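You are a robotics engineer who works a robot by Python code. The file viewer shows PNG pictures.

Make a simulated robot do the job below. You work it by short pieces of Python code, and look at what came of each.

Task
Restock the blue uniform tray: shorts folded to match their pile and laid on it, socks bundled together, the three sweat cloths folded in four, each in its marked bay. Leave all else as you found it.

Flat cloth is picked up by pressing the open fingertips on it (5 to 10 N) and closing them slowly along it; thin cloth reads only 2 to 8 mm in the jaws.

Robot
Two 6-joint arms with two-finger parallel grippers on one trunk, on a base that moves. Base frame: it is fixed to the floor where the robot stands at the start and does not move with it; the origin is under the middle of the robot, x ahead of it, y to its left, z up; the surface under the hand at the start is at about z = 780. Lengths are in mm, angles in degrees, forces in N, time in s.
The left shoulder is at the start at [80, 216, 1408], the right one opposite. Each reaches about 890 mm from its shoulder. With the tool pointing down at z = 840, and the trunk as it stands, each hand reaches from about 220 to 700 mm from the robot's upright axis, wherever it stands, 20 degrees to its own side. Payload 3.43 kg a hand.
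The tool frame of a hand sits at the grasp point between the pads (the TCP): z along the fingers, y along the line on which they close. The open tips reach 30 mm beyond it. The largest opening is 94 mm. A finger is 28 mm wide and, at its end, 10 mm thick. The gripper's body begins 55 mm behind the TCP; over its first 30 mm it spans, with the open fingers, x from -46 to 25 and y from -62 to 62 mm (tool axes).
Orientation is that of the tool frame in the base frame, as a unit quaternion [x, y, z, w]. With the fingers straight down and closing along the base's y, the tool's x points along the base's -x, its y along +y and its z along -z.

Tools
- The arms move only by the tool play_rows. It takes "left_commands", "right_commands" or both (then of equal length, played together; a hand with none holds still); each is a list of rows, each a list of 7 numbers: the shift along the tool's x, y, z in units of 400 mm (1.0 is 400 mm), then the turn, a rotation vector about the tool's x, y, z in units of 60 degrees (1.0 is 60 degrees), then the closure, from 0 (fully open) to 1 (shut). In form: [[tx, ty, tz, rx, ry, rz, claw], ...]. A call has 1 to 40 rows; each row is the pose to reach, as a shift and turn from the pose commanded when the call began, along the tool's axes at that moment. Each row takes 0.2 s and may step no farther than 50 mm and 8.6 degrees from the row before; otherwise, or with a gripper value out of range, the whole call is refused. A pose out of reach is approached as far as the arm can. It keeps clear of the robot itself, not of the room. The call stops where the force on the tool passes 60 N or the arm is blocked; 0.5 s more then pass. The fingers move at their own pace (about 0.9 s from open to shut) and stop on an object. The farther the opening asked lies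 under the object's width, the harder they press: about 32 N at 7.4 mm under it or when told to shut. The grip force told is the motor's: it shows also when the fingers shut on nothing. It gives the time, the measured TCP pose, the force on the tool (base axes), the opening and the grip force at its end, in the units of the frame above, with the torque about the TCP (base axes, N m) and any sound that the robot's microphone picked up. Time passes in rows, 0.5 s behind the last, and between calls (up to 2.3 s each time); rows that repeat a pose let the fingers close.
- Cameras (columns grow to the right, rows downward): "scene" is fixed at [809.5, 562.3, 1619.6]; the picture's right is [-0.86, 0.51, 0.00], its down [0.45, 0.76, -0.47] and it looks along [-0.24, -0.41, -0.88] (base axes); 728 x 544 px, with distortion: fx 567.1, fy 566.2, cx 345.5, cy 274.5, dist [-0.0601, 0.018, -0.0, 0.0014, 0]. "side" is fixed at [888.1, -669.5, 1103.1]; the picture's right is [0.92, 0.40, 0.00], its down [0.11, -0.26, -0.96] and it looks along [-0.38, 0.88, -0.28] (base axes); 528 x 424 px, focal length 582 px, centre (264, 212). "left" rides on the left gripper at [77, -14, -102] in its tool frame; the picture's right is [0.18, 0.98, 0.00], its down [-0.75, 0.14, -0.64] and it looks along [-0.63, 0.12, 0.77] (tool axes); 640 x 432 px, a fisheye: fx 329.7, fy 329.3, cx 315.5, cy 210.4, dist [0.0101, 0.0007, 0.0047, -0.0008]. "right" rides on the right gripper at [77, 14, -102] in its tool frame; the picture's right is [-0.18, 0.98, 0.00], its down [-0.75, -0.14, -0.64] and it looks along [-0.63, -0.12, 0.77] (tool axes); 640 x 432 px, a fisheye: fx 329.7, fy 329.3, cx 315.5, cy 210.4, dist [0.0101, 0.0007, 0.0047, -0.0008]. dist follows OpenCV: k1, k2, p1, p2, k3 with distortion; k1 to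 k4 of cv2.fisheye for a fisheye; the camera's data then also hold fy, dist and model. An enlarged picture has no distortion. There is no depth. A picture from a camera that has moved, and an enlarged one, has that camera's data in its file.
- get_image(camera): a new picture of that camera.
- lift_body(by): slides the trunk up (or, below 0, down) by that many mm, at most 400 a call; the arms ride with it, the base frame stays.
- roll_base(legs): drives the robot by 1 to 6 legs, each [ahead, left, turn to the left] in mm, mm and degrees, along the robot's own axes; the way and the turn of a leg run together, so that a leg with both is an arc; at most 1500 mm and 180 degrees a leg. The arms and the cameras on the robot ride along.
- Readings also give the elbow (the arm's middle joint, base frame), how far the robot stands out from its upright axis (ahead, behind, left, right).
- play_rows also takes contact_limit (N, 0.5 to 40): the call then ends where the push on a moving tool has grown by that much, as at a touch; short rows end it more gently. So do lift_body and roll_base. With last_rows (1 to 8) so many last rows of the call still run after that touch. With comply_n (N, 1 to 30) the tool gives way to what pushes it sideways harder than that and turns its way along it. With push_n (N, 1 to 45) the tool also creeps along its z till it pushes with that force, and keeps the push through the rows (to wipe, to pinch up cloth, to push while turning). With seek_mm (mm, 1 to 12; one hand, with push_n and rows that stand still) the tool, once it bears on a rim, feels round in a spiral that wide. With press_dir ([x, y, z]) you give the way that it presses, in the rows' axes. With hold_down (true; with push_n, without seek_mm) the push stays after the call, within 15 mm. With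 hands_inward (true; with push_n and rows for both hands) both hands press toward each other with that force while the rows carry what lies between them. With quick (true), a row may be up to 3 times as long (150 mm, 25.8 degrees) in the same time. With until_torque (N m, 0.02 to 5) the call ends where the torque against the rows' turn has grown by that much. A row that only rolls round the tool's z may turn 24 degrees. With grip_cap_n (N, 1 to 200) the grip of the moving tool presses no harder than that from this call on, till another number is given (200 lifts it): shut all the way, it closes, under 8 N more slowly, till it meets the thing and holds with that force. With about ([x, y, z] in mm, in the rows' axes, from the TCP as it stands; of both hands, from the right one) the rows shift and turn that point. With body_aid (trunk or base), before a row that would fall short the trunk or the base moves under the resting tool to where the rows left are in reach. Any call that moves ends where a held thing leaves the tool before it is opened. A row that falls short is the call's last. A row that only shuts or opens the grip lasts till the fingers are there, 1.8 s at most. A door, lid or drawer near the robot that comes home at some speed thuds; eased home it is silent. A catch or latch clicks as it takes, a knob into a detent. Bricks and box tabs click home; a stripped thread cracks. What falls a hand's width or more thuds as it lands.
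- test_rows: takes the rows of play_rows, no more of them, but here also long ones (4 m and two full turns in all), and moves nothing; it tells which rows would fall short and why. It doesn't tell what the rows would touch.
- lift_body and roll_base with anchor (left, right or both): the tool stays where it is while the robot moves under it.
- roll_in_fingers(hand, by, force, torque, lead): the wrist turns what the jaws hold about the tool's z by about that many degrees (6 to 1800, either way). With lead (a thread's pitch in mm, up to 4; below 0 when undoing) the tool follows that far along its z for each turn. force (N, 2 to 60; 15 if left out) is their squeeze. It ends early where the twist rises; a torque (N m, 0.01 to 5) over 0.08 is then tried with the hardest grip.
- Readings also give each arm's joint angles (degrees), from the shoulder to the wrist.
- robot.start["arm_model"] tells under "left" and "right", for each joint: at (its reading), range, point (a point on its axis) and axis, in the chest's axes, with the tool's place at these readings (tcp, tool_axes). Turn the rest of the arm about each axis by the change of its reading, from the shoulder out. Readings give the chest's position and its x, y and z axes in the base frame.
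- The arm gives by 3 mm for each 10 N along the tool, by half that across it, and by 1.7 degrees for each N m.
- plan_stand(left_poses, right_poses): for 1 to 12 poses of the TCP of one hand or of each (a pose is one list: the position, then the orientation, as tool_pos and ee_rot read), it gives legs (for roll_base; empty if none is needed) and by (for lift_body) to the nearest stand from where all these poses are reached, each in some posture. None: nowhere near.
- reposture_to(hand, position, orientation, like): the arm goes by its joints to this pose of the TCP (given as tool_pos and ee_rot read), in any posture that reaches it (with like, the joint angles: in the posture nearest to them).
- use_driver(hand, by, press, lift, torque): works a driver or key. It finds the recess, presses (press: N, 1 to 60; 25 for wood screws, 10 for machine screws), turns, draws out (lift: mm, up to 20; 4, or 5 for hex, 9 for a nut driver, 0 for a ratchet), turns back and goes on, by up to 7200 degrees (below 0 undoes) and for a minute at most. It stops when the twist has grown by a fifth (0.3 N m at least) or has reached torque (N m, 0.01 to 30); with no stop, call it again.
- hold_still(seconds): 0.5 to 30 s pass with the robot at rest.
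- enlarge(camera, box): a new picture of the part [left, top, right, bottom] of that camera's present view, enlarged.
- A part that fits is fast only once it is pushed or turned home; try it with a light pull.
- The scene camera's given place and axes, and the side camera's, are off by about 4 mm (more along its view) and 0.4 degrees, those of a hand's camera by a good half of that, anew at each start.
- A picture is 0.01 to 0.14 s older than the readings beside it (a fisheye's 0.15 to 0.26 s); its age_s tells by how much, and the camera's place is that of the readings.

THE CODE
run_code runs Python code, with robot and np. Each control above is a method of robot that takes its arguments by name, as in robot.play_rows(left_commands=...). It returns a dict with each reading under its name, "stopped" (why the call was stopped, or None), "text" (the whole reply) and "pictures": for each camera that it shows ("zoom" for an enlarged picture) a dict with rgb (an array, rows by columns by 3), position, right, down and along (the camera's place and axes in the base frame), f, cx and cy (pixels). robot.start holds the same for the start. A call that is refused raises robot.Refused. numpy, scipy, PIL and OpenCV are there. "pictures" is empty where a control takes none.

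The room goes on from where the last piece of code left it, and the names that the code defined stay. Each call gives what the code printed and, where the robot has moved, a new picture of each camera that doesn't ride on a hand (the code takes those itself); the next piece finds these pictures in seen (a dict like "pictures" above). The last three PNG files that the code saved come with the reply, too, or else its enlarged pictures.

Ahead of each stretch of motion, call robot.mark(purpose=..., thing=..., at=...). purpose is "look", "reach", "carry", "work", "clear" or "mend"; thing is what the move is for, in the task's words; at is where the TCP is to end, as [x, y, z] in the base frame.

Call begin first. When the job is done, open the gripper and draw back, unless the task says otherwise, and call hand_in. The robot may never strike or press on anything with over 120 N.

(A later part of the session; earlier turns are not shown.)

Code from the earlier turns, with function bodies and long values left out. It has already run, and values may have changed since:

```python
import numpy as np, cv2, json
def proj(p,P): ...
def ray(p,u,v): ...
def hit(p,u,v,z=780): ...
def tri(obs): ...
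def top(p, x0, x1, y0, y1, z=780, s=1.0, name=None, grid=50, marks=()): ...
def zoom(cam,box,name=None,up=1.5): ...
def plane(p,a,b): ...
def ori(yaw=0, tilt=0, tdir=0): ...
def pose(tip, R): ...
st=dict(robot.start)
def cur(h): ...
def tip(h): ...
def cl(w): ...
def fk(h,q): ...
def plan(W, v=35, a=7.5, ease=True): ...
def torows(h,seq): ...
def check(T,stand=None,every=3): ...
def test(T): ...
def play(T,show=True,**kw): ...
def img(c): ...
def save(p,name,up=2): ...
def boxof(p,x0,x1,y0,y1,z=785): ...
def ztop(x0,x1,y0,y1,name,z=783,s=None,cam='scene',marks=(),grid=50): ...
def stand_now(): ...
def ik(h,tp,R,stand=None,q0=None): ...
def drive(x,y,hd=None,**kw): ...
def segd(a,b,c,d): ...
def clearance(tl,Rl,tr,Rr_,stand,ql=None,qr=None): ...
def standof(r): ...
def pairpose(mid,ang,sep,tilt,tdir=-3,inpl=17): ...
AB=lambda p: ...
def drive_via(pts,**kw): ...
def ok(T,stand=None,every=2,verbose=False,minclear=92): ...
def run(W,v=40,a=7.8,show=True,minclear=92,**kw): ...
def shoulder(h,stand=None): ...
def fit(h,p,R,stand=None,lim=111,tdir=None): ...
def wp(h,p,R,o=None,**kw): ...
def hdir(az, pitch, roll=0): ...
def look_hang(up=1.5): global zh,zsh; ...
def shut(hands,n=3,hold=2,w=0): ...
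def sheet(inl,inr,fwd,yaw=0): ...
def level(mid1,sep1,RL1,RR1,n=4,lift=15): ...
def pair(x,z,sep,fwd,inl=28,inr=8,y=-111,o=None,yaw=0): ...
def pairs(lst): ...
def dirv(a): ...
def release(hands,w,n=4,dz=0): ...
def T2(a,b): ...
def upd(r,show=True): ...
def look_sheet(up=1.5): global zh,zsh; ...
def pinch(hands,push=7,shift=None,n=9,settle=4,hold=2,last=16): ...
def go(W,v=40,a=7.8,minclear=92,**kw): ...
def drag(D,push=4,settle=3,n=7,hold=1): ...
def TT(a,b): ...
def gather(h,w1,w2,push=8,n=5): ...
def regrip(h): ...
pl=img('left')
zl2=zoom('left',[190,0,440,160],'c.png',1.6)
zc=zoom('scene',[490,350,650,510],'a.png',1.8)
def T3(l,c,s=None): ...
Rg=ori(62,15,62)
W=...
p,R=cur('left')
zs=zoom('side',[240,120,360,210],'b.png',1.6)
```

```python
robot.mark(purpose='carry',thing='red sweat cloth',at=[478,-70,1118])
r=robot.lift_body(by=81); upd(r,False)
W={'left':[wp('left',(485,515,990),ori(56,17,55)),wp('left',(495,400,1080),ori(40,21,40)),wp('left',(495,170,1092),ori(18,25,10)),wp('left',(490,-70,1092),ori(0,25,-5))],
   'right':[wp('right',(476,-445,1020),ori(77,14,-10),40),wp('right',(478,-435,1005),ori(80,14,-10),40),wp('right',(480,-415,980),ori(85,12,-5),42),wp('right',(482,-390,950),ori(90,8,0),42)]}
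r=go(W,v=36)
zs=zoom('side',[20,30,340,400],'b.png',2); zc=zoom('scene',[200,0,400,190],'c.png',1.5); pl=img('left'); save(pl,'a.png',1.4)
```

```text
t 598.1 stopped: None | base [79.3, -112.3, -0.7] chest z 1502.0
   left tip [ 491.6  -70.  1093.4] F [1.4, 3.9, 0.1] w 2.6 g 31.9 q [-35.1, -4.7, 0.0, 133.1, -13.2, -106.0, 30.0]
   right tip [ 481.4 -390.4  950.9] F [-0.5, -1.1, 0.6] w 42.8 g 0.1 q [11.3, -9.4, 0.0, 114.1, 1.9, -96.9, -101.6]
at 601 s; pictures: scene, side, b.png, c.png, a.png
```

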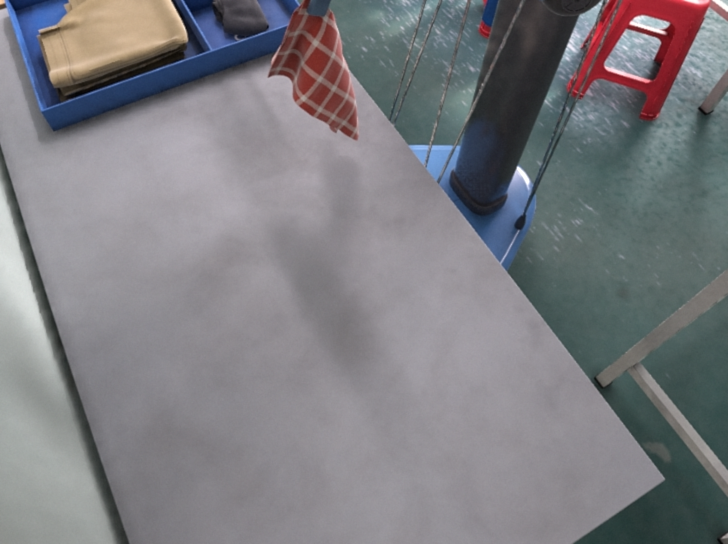

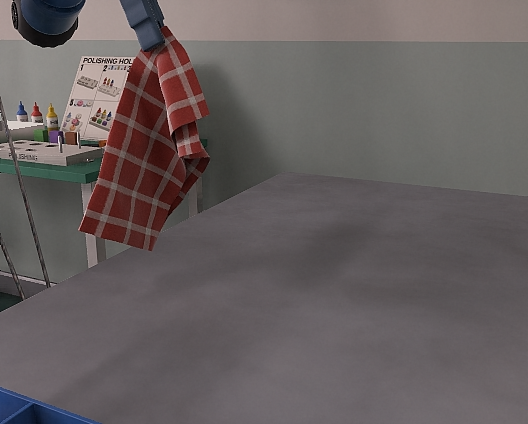

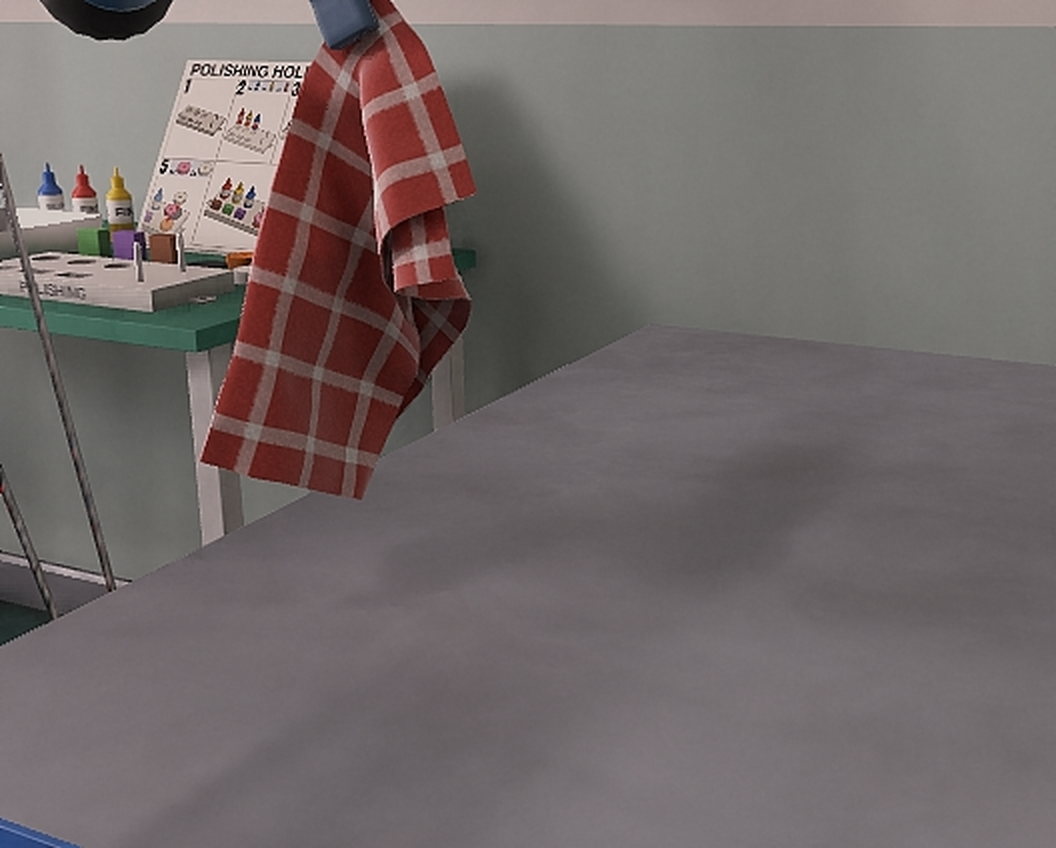

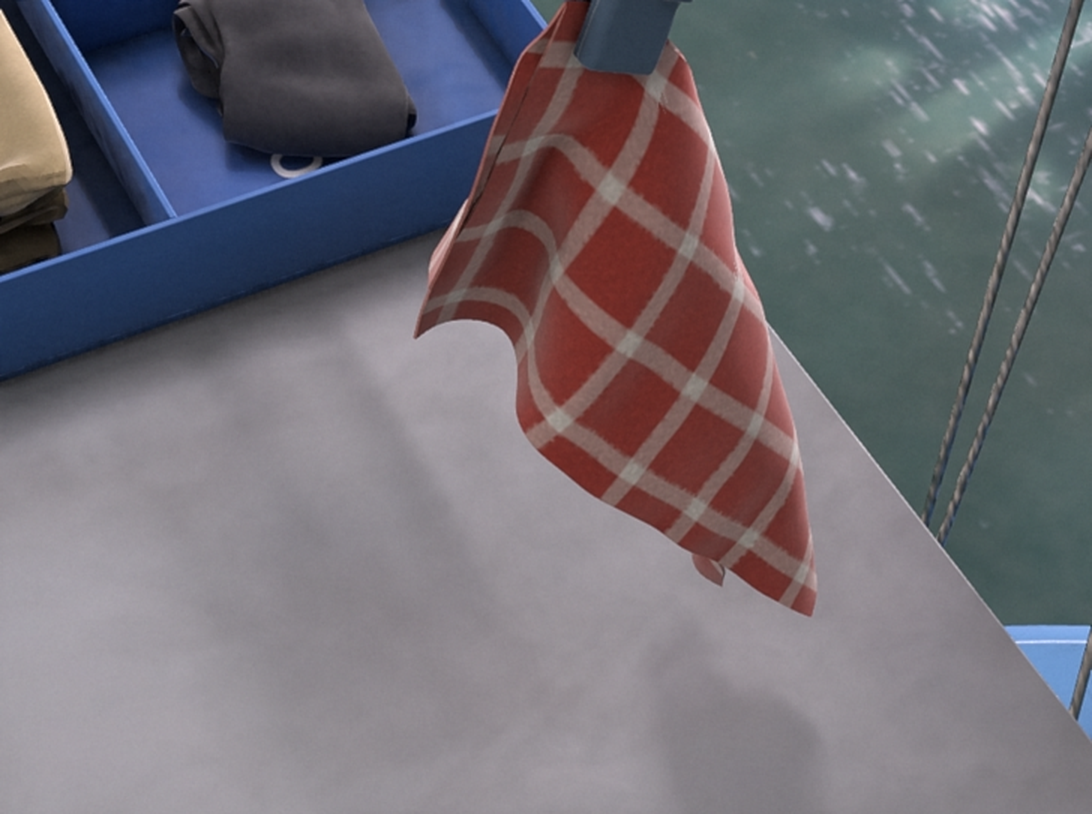

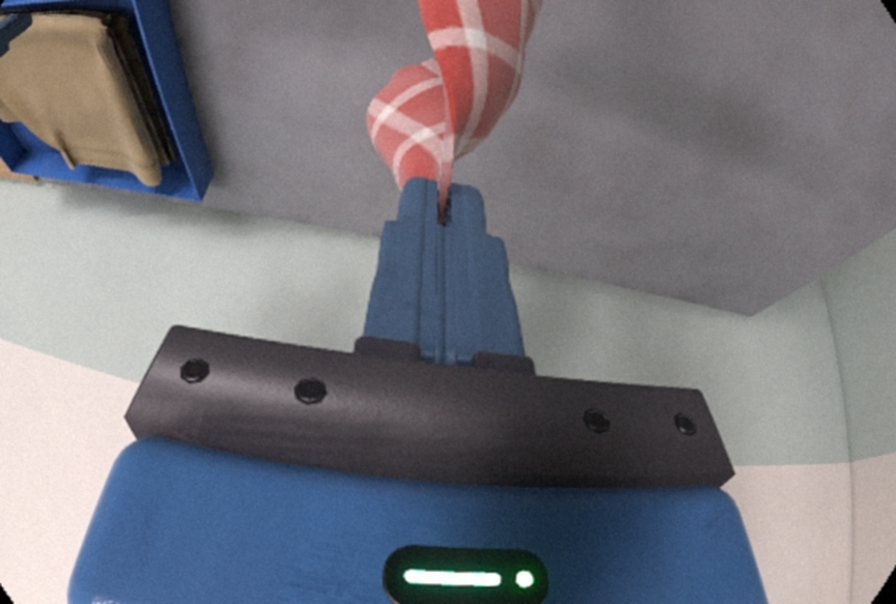

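```python
zs=zoom('side',[20,30,340,400],'b.png',2); zc=zoom('scene',[200,0,400,190],'c.png',1.5); pr=img('right'); save(pr,'a.png',1.6)
for a in [(813,615),(722,585),(415,338)]:
    print(a,[(b,)+TT(a,b) for b in [(200,460),(360,498),(475,197),(470,300),(453,279)] if TT(a,b)[1]<12])
```

```text
(813, 615) [((360, 498), array([435., -20., 828.]), 6.1), ((470, 300), array([480.,  56., 938.]), 1.0), ((453, 279), array([476.,  56., 946.]), 9.1)]
(722, 585) [((360, 498), array([460., -50., 839.]), 1.3), ((470, 300), array([500.,  27., 942.]), 4.9)]
(415, 338) [((360, 498), array([ 540., -179.,  899.]), 11.0), ((475, 197), array([ 566.,  -75., 1016.]), 9.0), ((470, 300), array([ 564., -103.,  977.]), 4.9), ((453, 279), array([ 561., -102.,  983.]), 1.5)]
at 603 s; pictures: b.png, c.png, a.png
```

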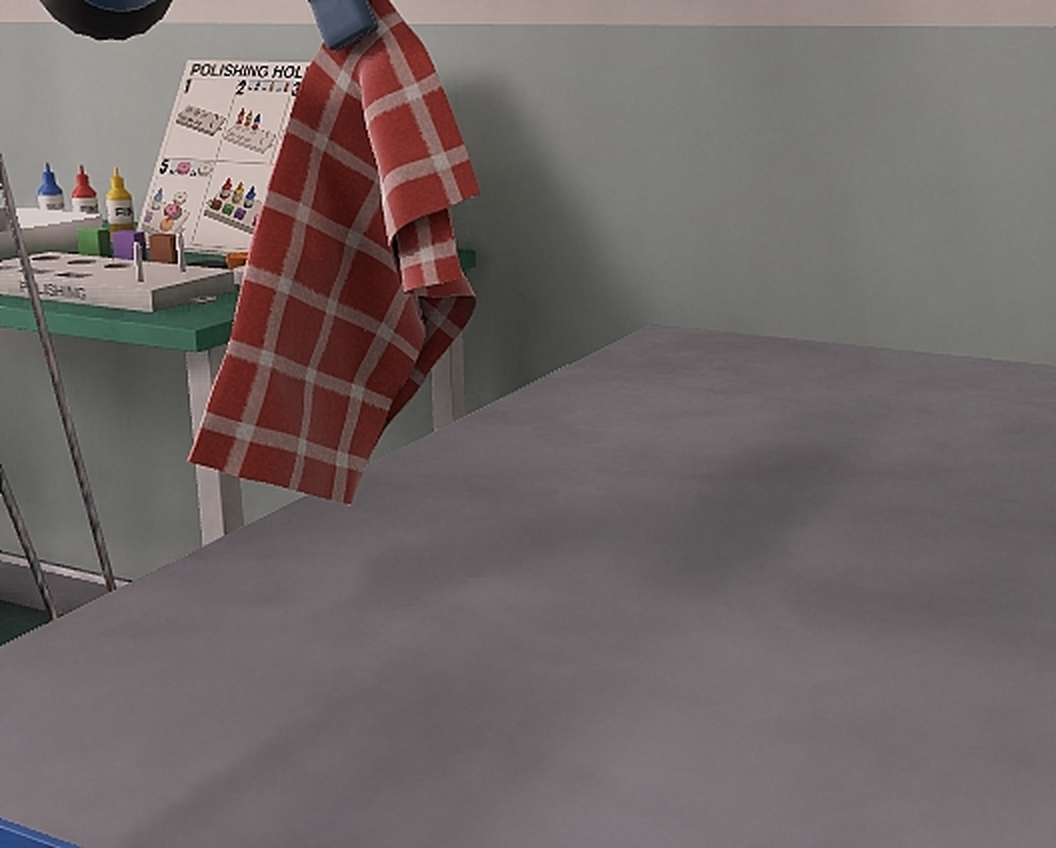

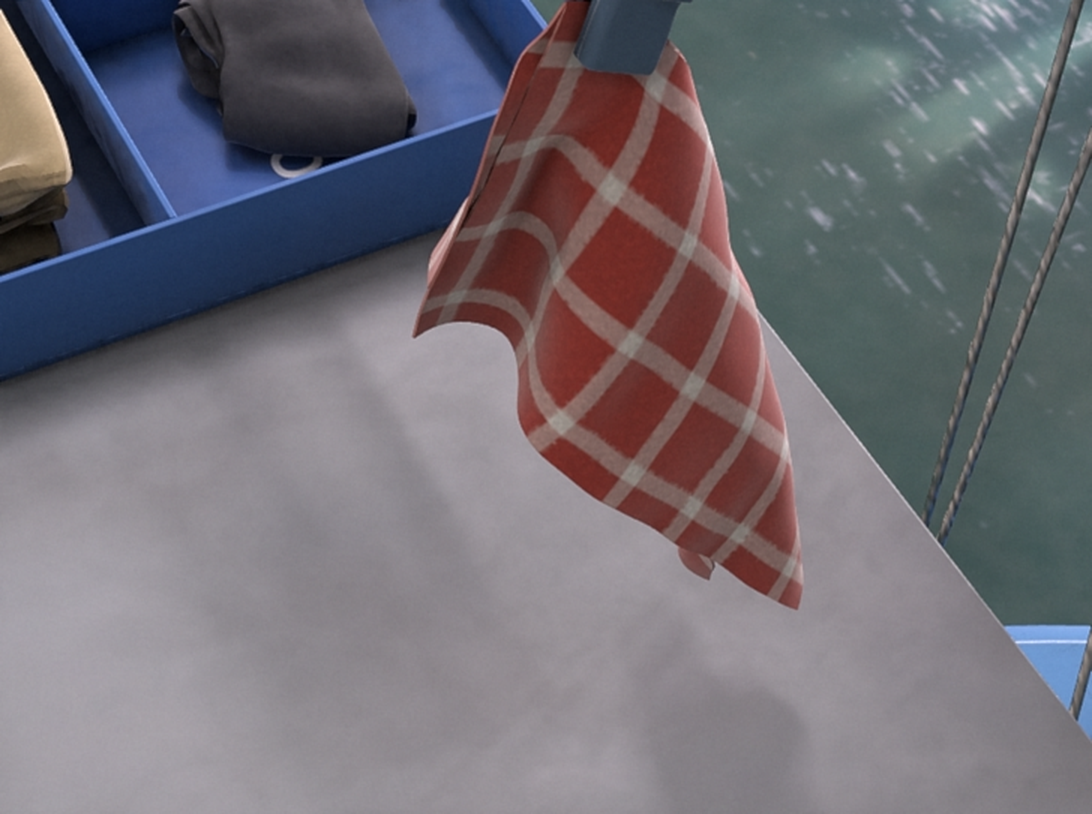

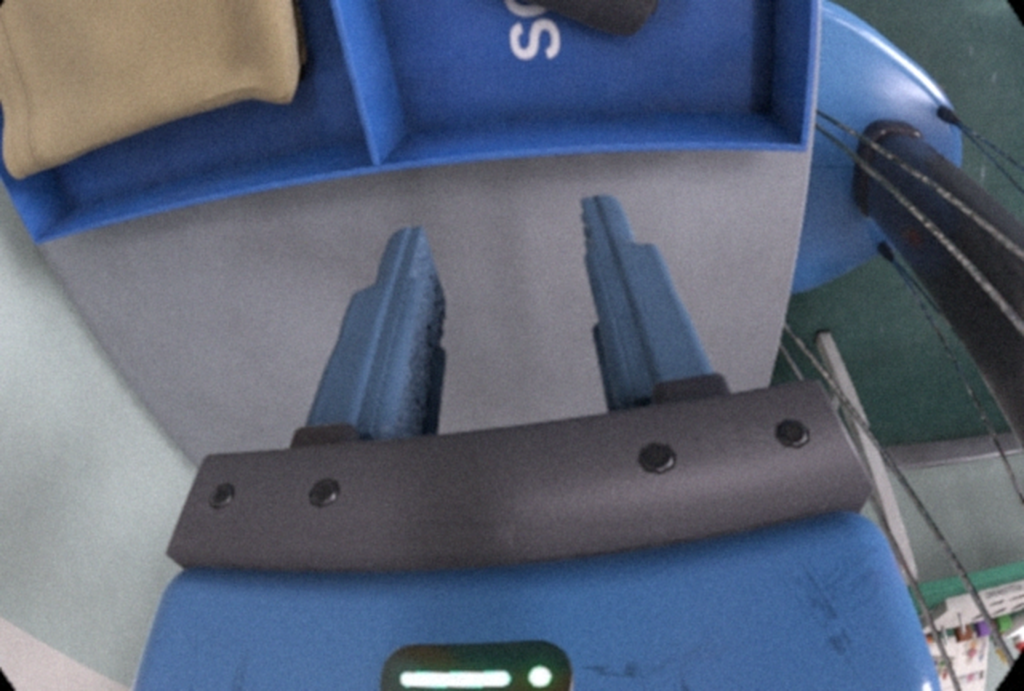

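```python
Dc,_=TT((712,579),(350,505)); print('D',Dc)
P0=tip('left')
for z in (840,850,860,870,880,890,900):
    M=hit(zs,190/2,460/2,z); Cc=hit(zc,800/1.5,608/1.5,z-20)
    u,v=proj(zc,M[None]); u2,v2=proj(zs,Cc[None])
    print(z,'M',M.round(),round(np.linalg.norm(M-P0)),round(np.linalg.norm(M-Dc)),'scene px',(u*1.5).round(),(v*1.5).round(),'| C',Cc.round(),round(np.linalg.norm(Cc-P0)),'side px',(u2*2).round(),(v2*2).round())
zoom('left',[170,0,470,14],'a.png',1.4);
```

```text
D [460. -58. 836.]
840 M [326. -37. 840.] 305 136 scene px [998.] [487.] | C [427. -36. 820.] 283 side px [326.] [512.]
850 M [347. -61. 850.] 283 114 scene px [930.] [454.] | C [432. -29. 830.] 273 side px [339.] [494.]
860 M [368. -85. 860.] 264 98 scene px [861.] [421.] | C [437. -21. 840.] 264 side px [352.] [475.]
870 M [ 390. -109.  870.] 249 93 scene px [791.] [387.] | C [442. -14. 850.] 255 side px [364.] [457.]
880 M [ 411. -133.  880.] 237 100 scene px [721.] [353.] | C [447.  -6. 860.] 246 side px [377.] [439.]
890 M [ 433. -157.  890.] 229 116 scene px [650.] [318.] | C [451.   1. 870.] 238 side px [389.] [422.]
900 M [ 454. -181.  900.] 226 139 scene px [579.] [284.] | C [456.   9. 880.] 230 side px [402.] [404.]
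at 603 s; pictures: a.png
```

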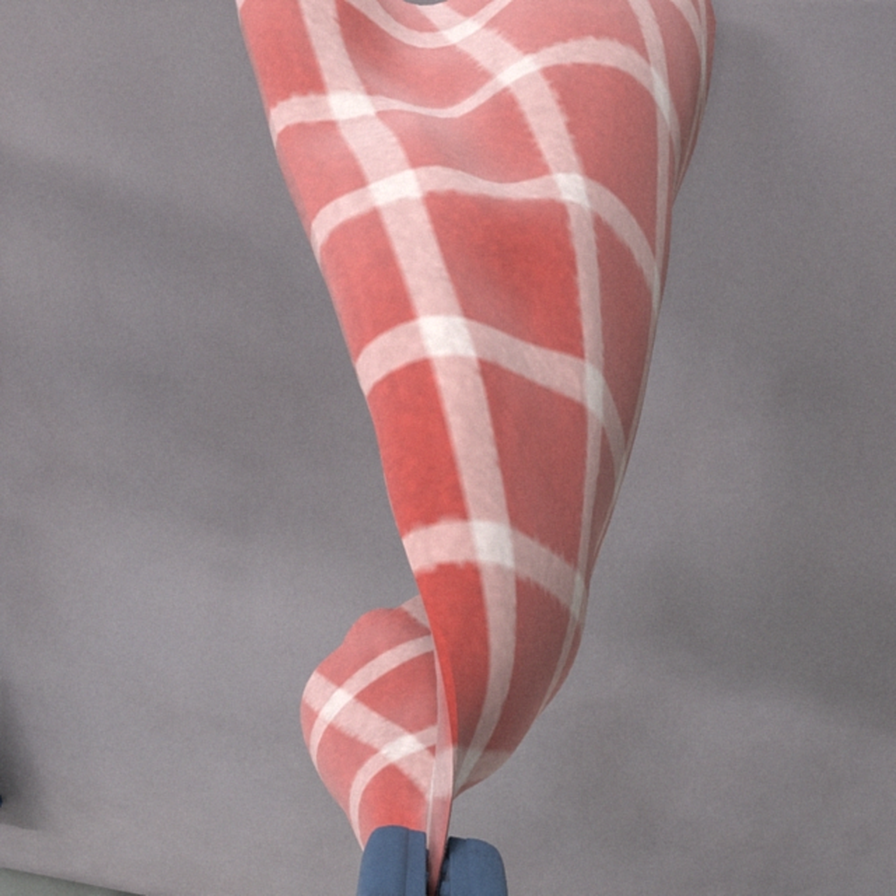

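```python
robot.mark(purpose='work',thing='red sweat cloth',at=[657,-198,882])
W={'left':[wp('left',(555,-74,1048),ori(-6,24,-10)),wp('left',(598,-118,988),ori(-10,24,-25)),wp('left',(638,-166,922),ori(-12,24,-32)),wp('left',(668,-203,850),ori(-12,24,-35))]}
r=go(W,v=26)
z=ztop(400,720,-300,60,'a.png'); zoom('side',[40,170,380,400],'b.png',1.8);
```

```text
t 606.2 stopped: None | base [79.3, -112.3, -0.7] chest z 1502.0
   left tip [ 666.1 -203.4  849.5] F [1.0, 0.6, 0.9] w 2.6 g 31.9 q [-29.9, 27.7, 0.0, 44.2, 2.4, -48.2, 17.0]
   right tip [ 481.3 -390.1  950.8] F [-0.5, -1.2, 0.8] w 42.8 g 0.0 q [11.3, -9.4, 0.0, 114.1, 1.9, -96.9, -101.6]
at 606 s; pictures: scene, side, a.png, b.png
```

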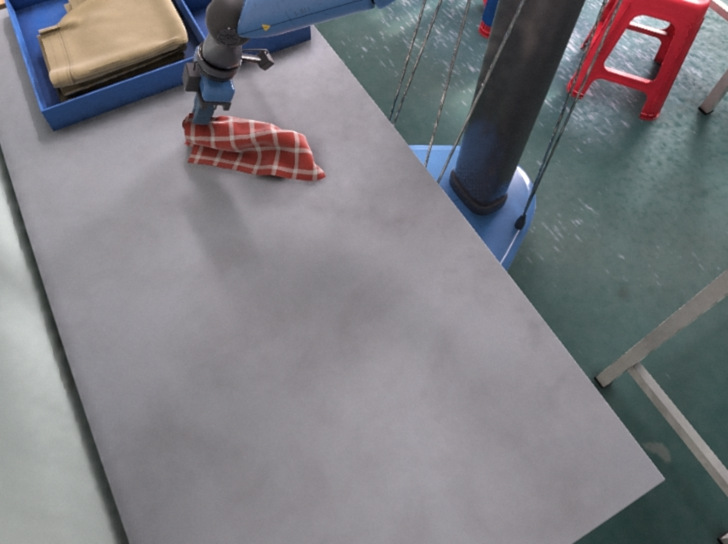

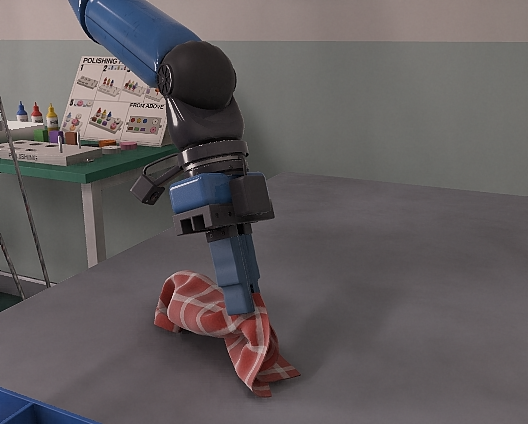

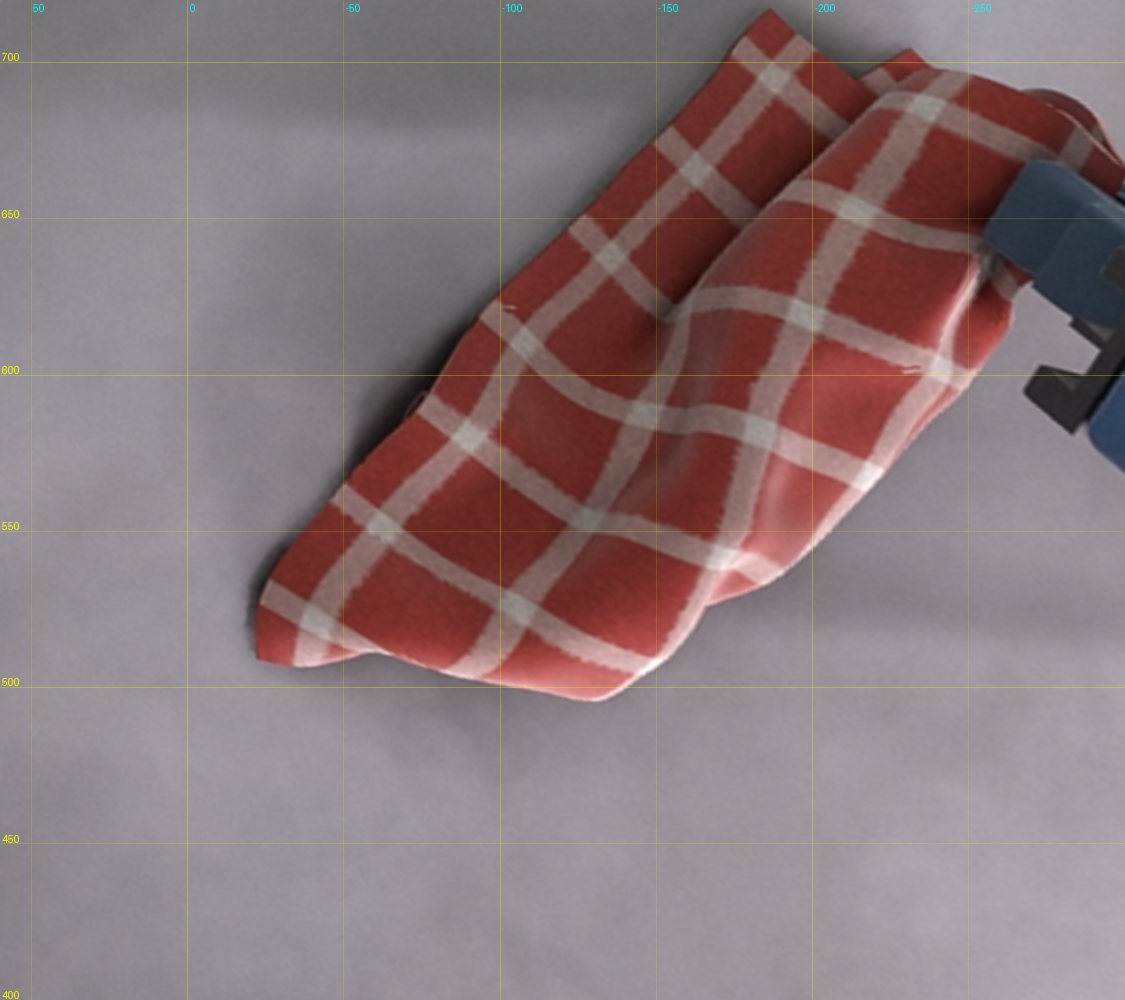

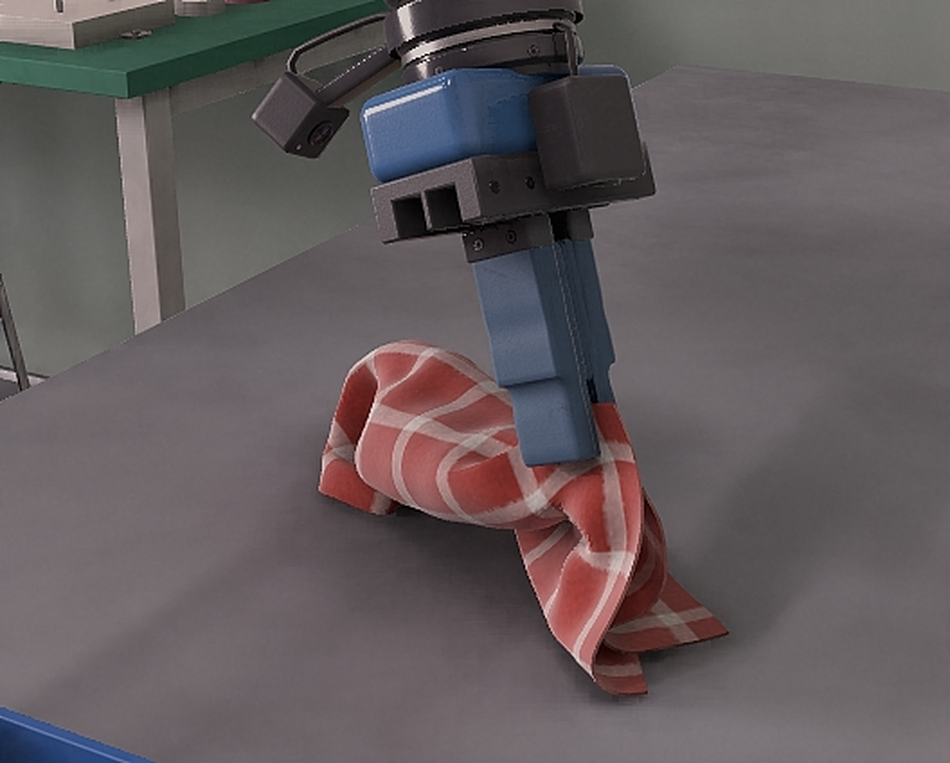

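```python
for zc_ in (1400,1385,1370):
    s=list(stand_now()); s[-1]=zc_
    print(zc_,ik('right',(705,-187,779),ori(95),tuple(s))[0].round(),ik('left',(517,-35,781),ori(30),tuple(s))[0].round(),ik('left',(517,-35,835),ori(30),tuple(s))[0].round())
robot.mark(purpose='clear',thing='red sweat cloth',at=[515,-32,980])
r=go({'left':[wp('left',(655,-232,832),ori(-16,24,-40)),wp('left',(640,-254,812),ori(-20,24,-45))]},v=20,show=False)
r=release(['left'],26,3,2)
z=ztop(440,760,-330,30,'a.png'); zoom('side',[40,170,380,424],'b.png',1.8);
```

```text
1400 [-15.  47.   0.  19.   0. -66. -80.] [-20.   3.   0.  89.   0. -92.  51.] [ -20.    4.    0.   98.    0. -102.   51.]
1385 [-15.  42.   0.  32.   0. -73. -80.] [-20.   3.   0.  92.   0. -95.  51.] [ -20.    4.    0.  101.    0. -105.   51.]
1370 [-15.  40.   0.  39.   0. -78. -80.] [-20.   3.   0.  94.   0. -98.  51.] [ -20.    4.    0.  103.    0. -107.   51.]
at 609 s; pictures: scene, side, a.png, b.png
```

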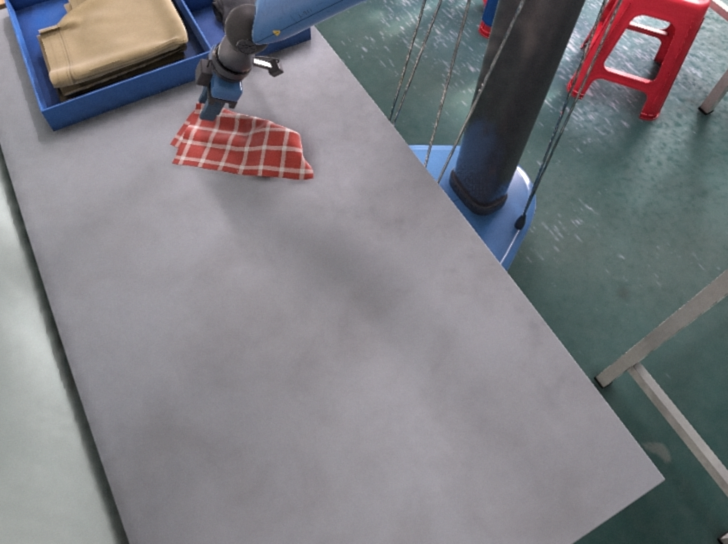

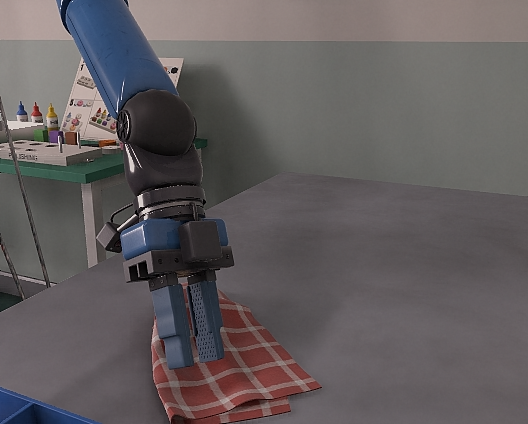

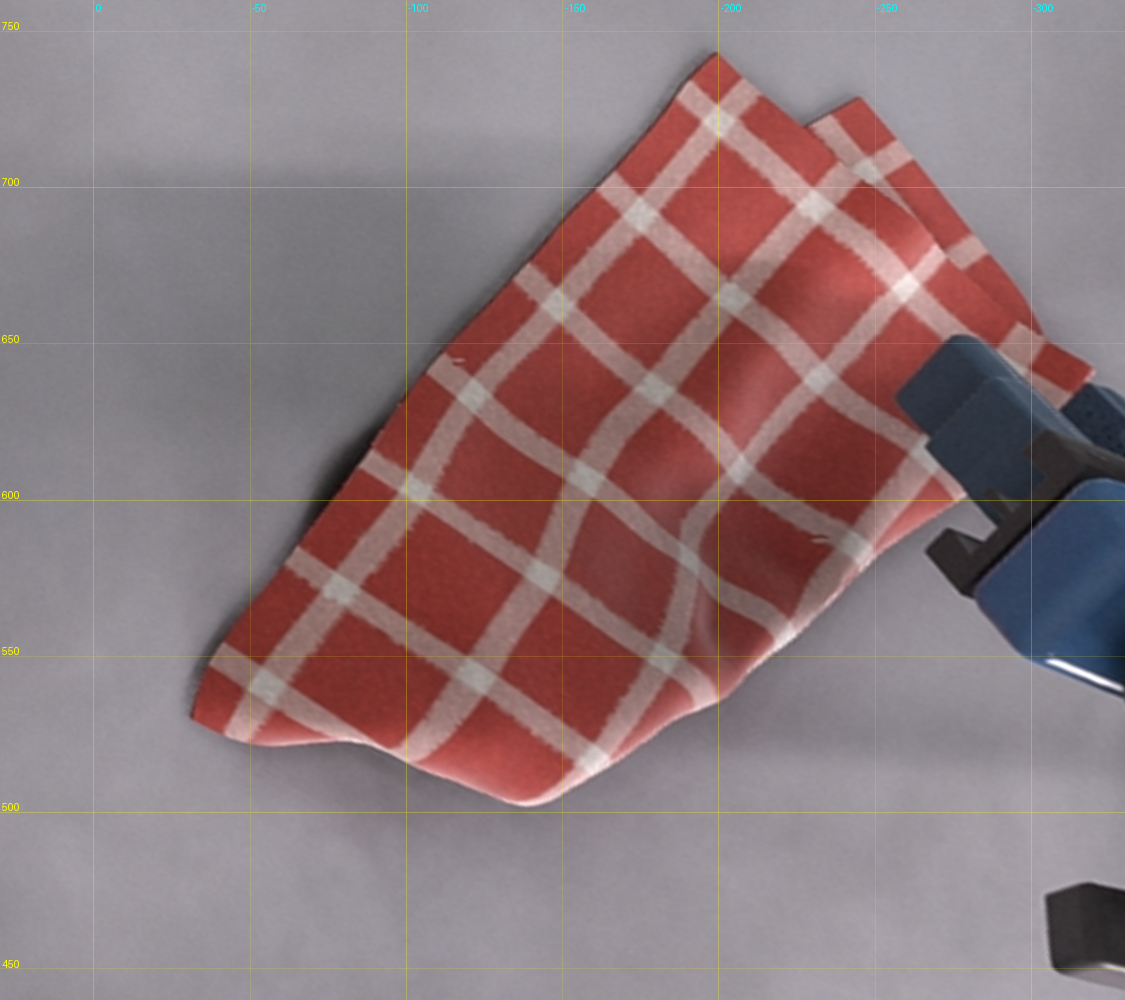

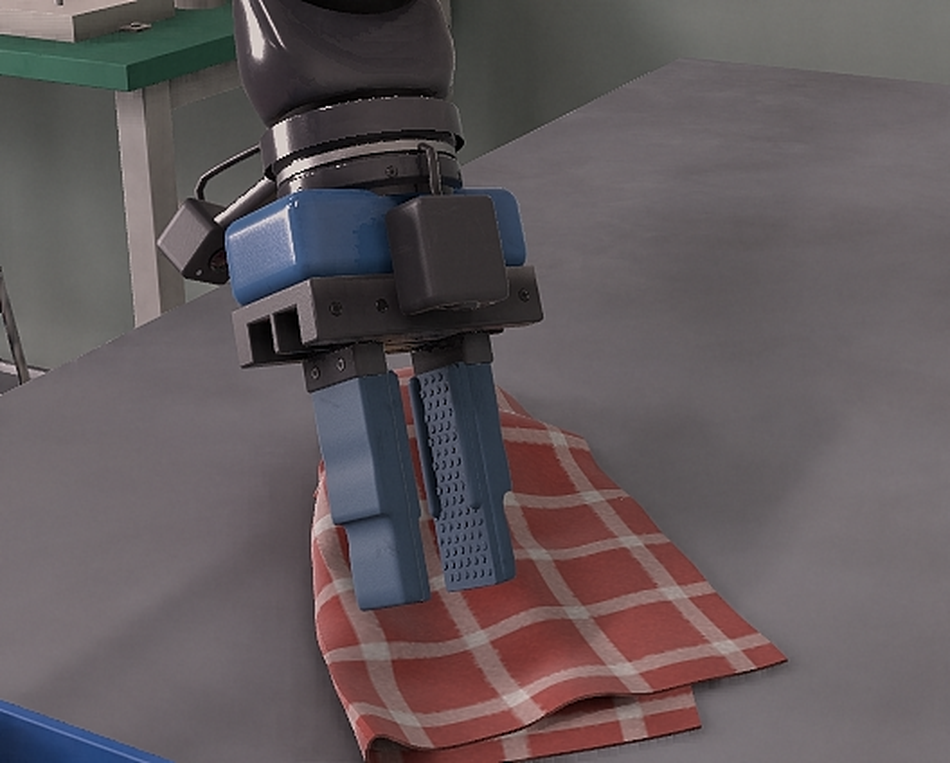

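```python
robot.mark(purpose='reach',thing='red sweat cloth',at=[730,-196,860])
s=list(stand_now()); s[-1]=1337
print(ik('right',(734,-196,779),ori(95,1.5,185),tuple(s))[0].round(),ik('left',(536,-43,830),ori(20),tuple(s))[0].round())
RL0=cur('left')[1]
W={'left':[((632,-244,850),RL0,30),wp('left',(590,-150,935),ori(-5,14,-35),38),wp('left',(548,-65,985),ori(14,4,-25),42),wp('left',(535,-40,995),ori(20),42)],
   'right':[wp('right',(488,-388,958),ori(90,8,0),42),wp('right',(560,-355,985),ori(92,6,0),42),wp('right',(665,-270,997),ori(94,2,10),38),wp('right',(728,-197,995),ori(95),38)]}
r=go(W,v=44,show=False)
r=robot.lift_body(by=-165); upd(r)
pr=img('right'); top(pr,650,790,-290,-120,z=783,s=5.5,name='a.png',grid=20)
pl=img('left'); top(pl,470,620,-140,30,z=783,s=5.5,name='b.png',grid=20)
zoom('side',[40,170,380,424],'c.png',1.8);
```

```text
[-14.  48.   0.  29.   0. -78. -82.] [ -21.    8.    0.  103.    0. -111.   41.]
t 613.9 stopped: None | base [79.3, -112.3, -0.7] chest z 1335.9
   left tip [536.2 -38.7 830.4] F [1.6, 0.3, 0.1] w 42.0 g 0.1 q [-19.9, 6.6, 0.0, 105.5, 0.2, -109.7, 40.3]
   right tip [ 727.1 -195.7  829.6] F [-0.6, -0.2, 0.0] w 39.2 g 0.0 q [-14.0, 40.7, 0.0, 52.2, -0.1, -93.2, -81.7]
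at 614 s; pictures: scene, side, a.png, b.png, c.png
```

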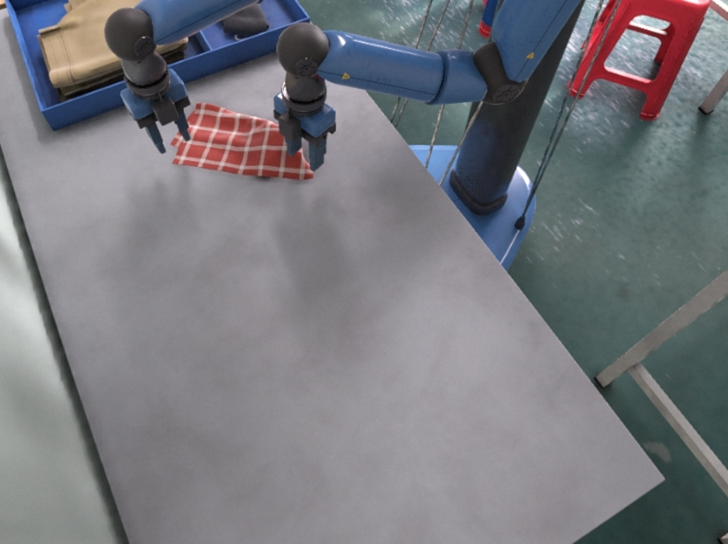

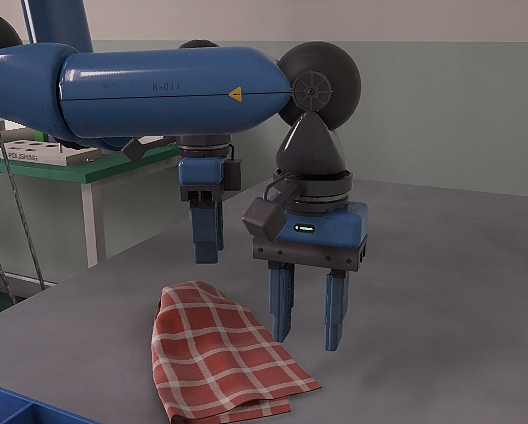

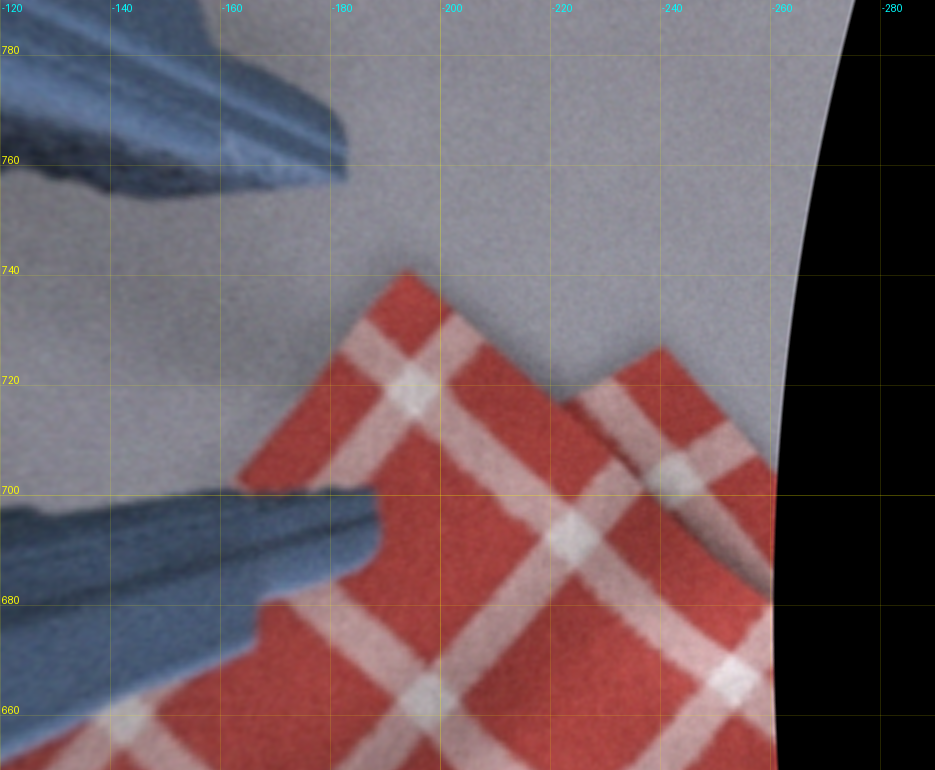

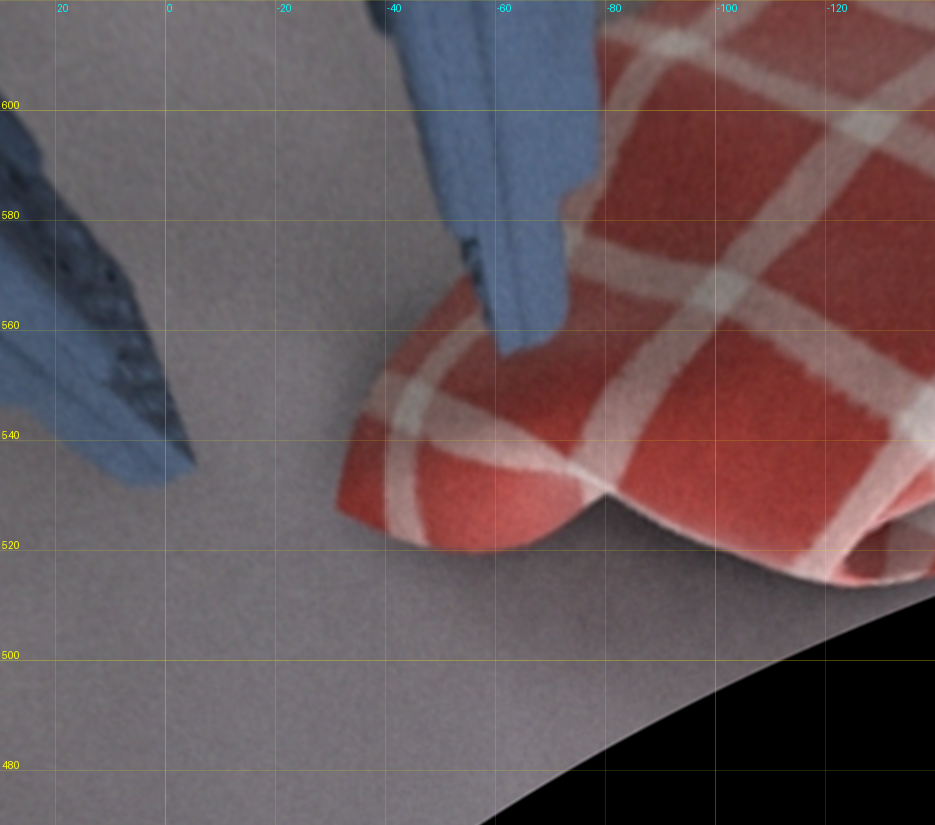

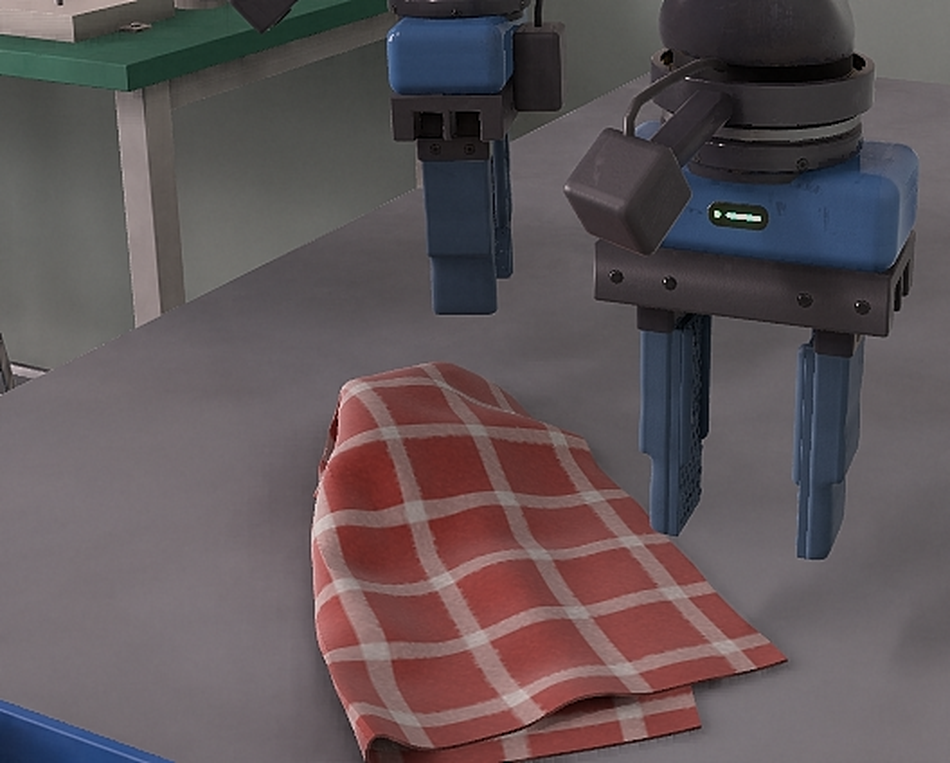

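```python
cL=np.array([528,-31])+9*dirv(292)[:2]
r=go({'left':[((*cL,808),ori(22),None),((*cL,784.8),ori(22),None)],'right':[((730.5,-192,806),ori(97,1,187),None),((731,-191.5,784.8),ori(97,1,187),None)]},v=16)
pr=img('right'); top(pr,670,780,-260,-140,z=783,s=6,name='a.png',grid=20)
pl=img('left'); top(pl,480,600,-110,20,z=783,s=6,name='b.png',grid=20)
```

```text
t 615.4 stopped: None | base [79.3, -112.3, -0.7] chest z 1335.9
   left tip [530.9 -39.2 783.7] F [1.5, 0.4, 1.9] w 42.0 g 0.0 q [-20.4, 6.2, 0.0, 97.5, 0.0, -104.1, 42.9]
   right tip [ 731.1 -191.1  784.1] F [-0.8, -1.4, 1.3] w 39.2 g 0.1 q [-14.2, 45.0, 0.0, 35.9, 0.2, -81.7, -83.5]
at 615 s; pictures: scene, side, a.png, b.png
```

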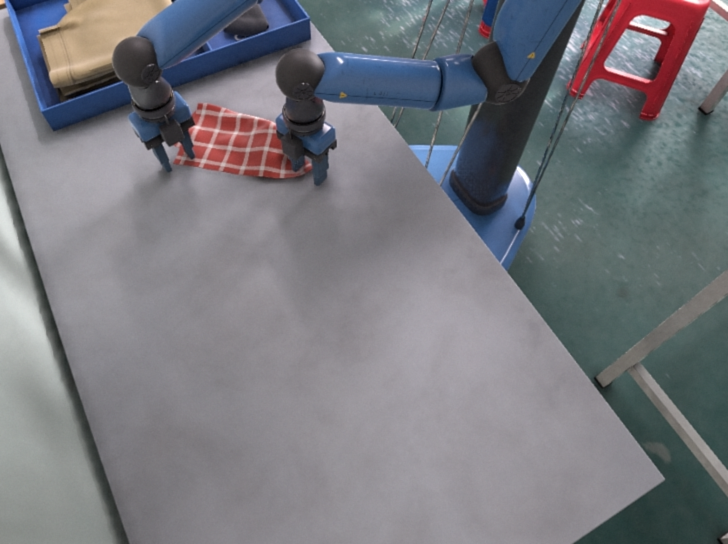

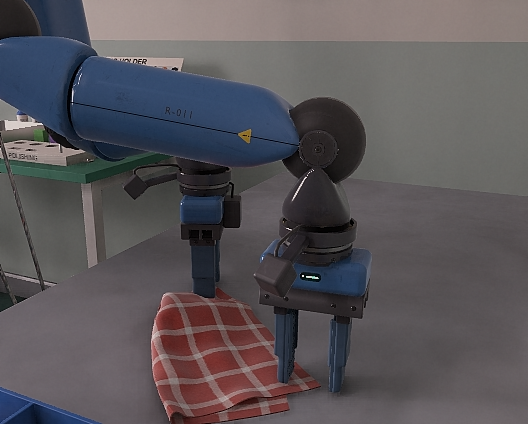

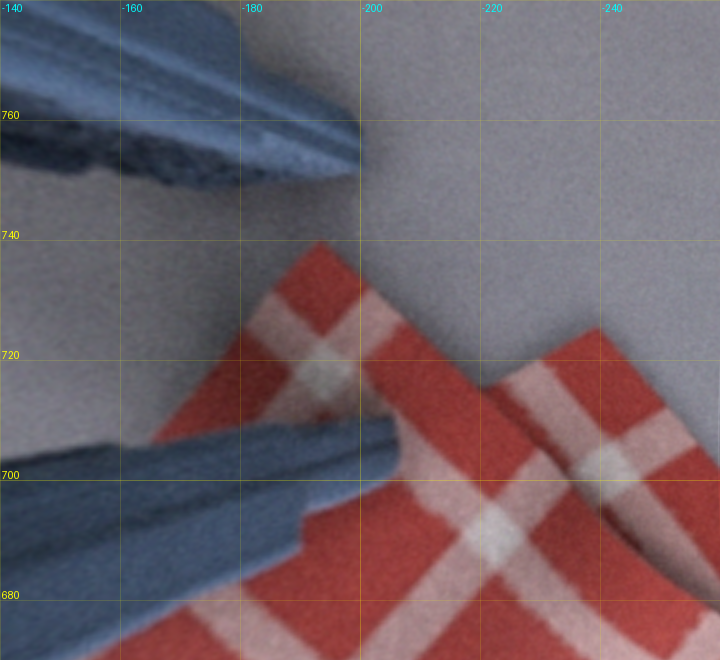

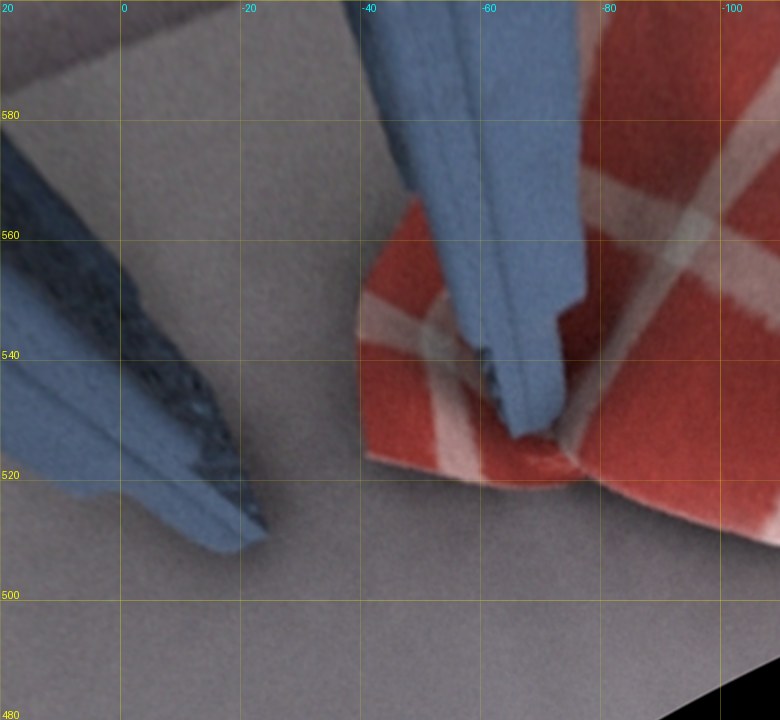

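```python
zoom('left',[150,40,370,200],'a.png',1.5)
zoom('scene',[255,125,345,200],'b.png',1.3);
```

```text
at 615 s; pictures: a.png, b.png
```

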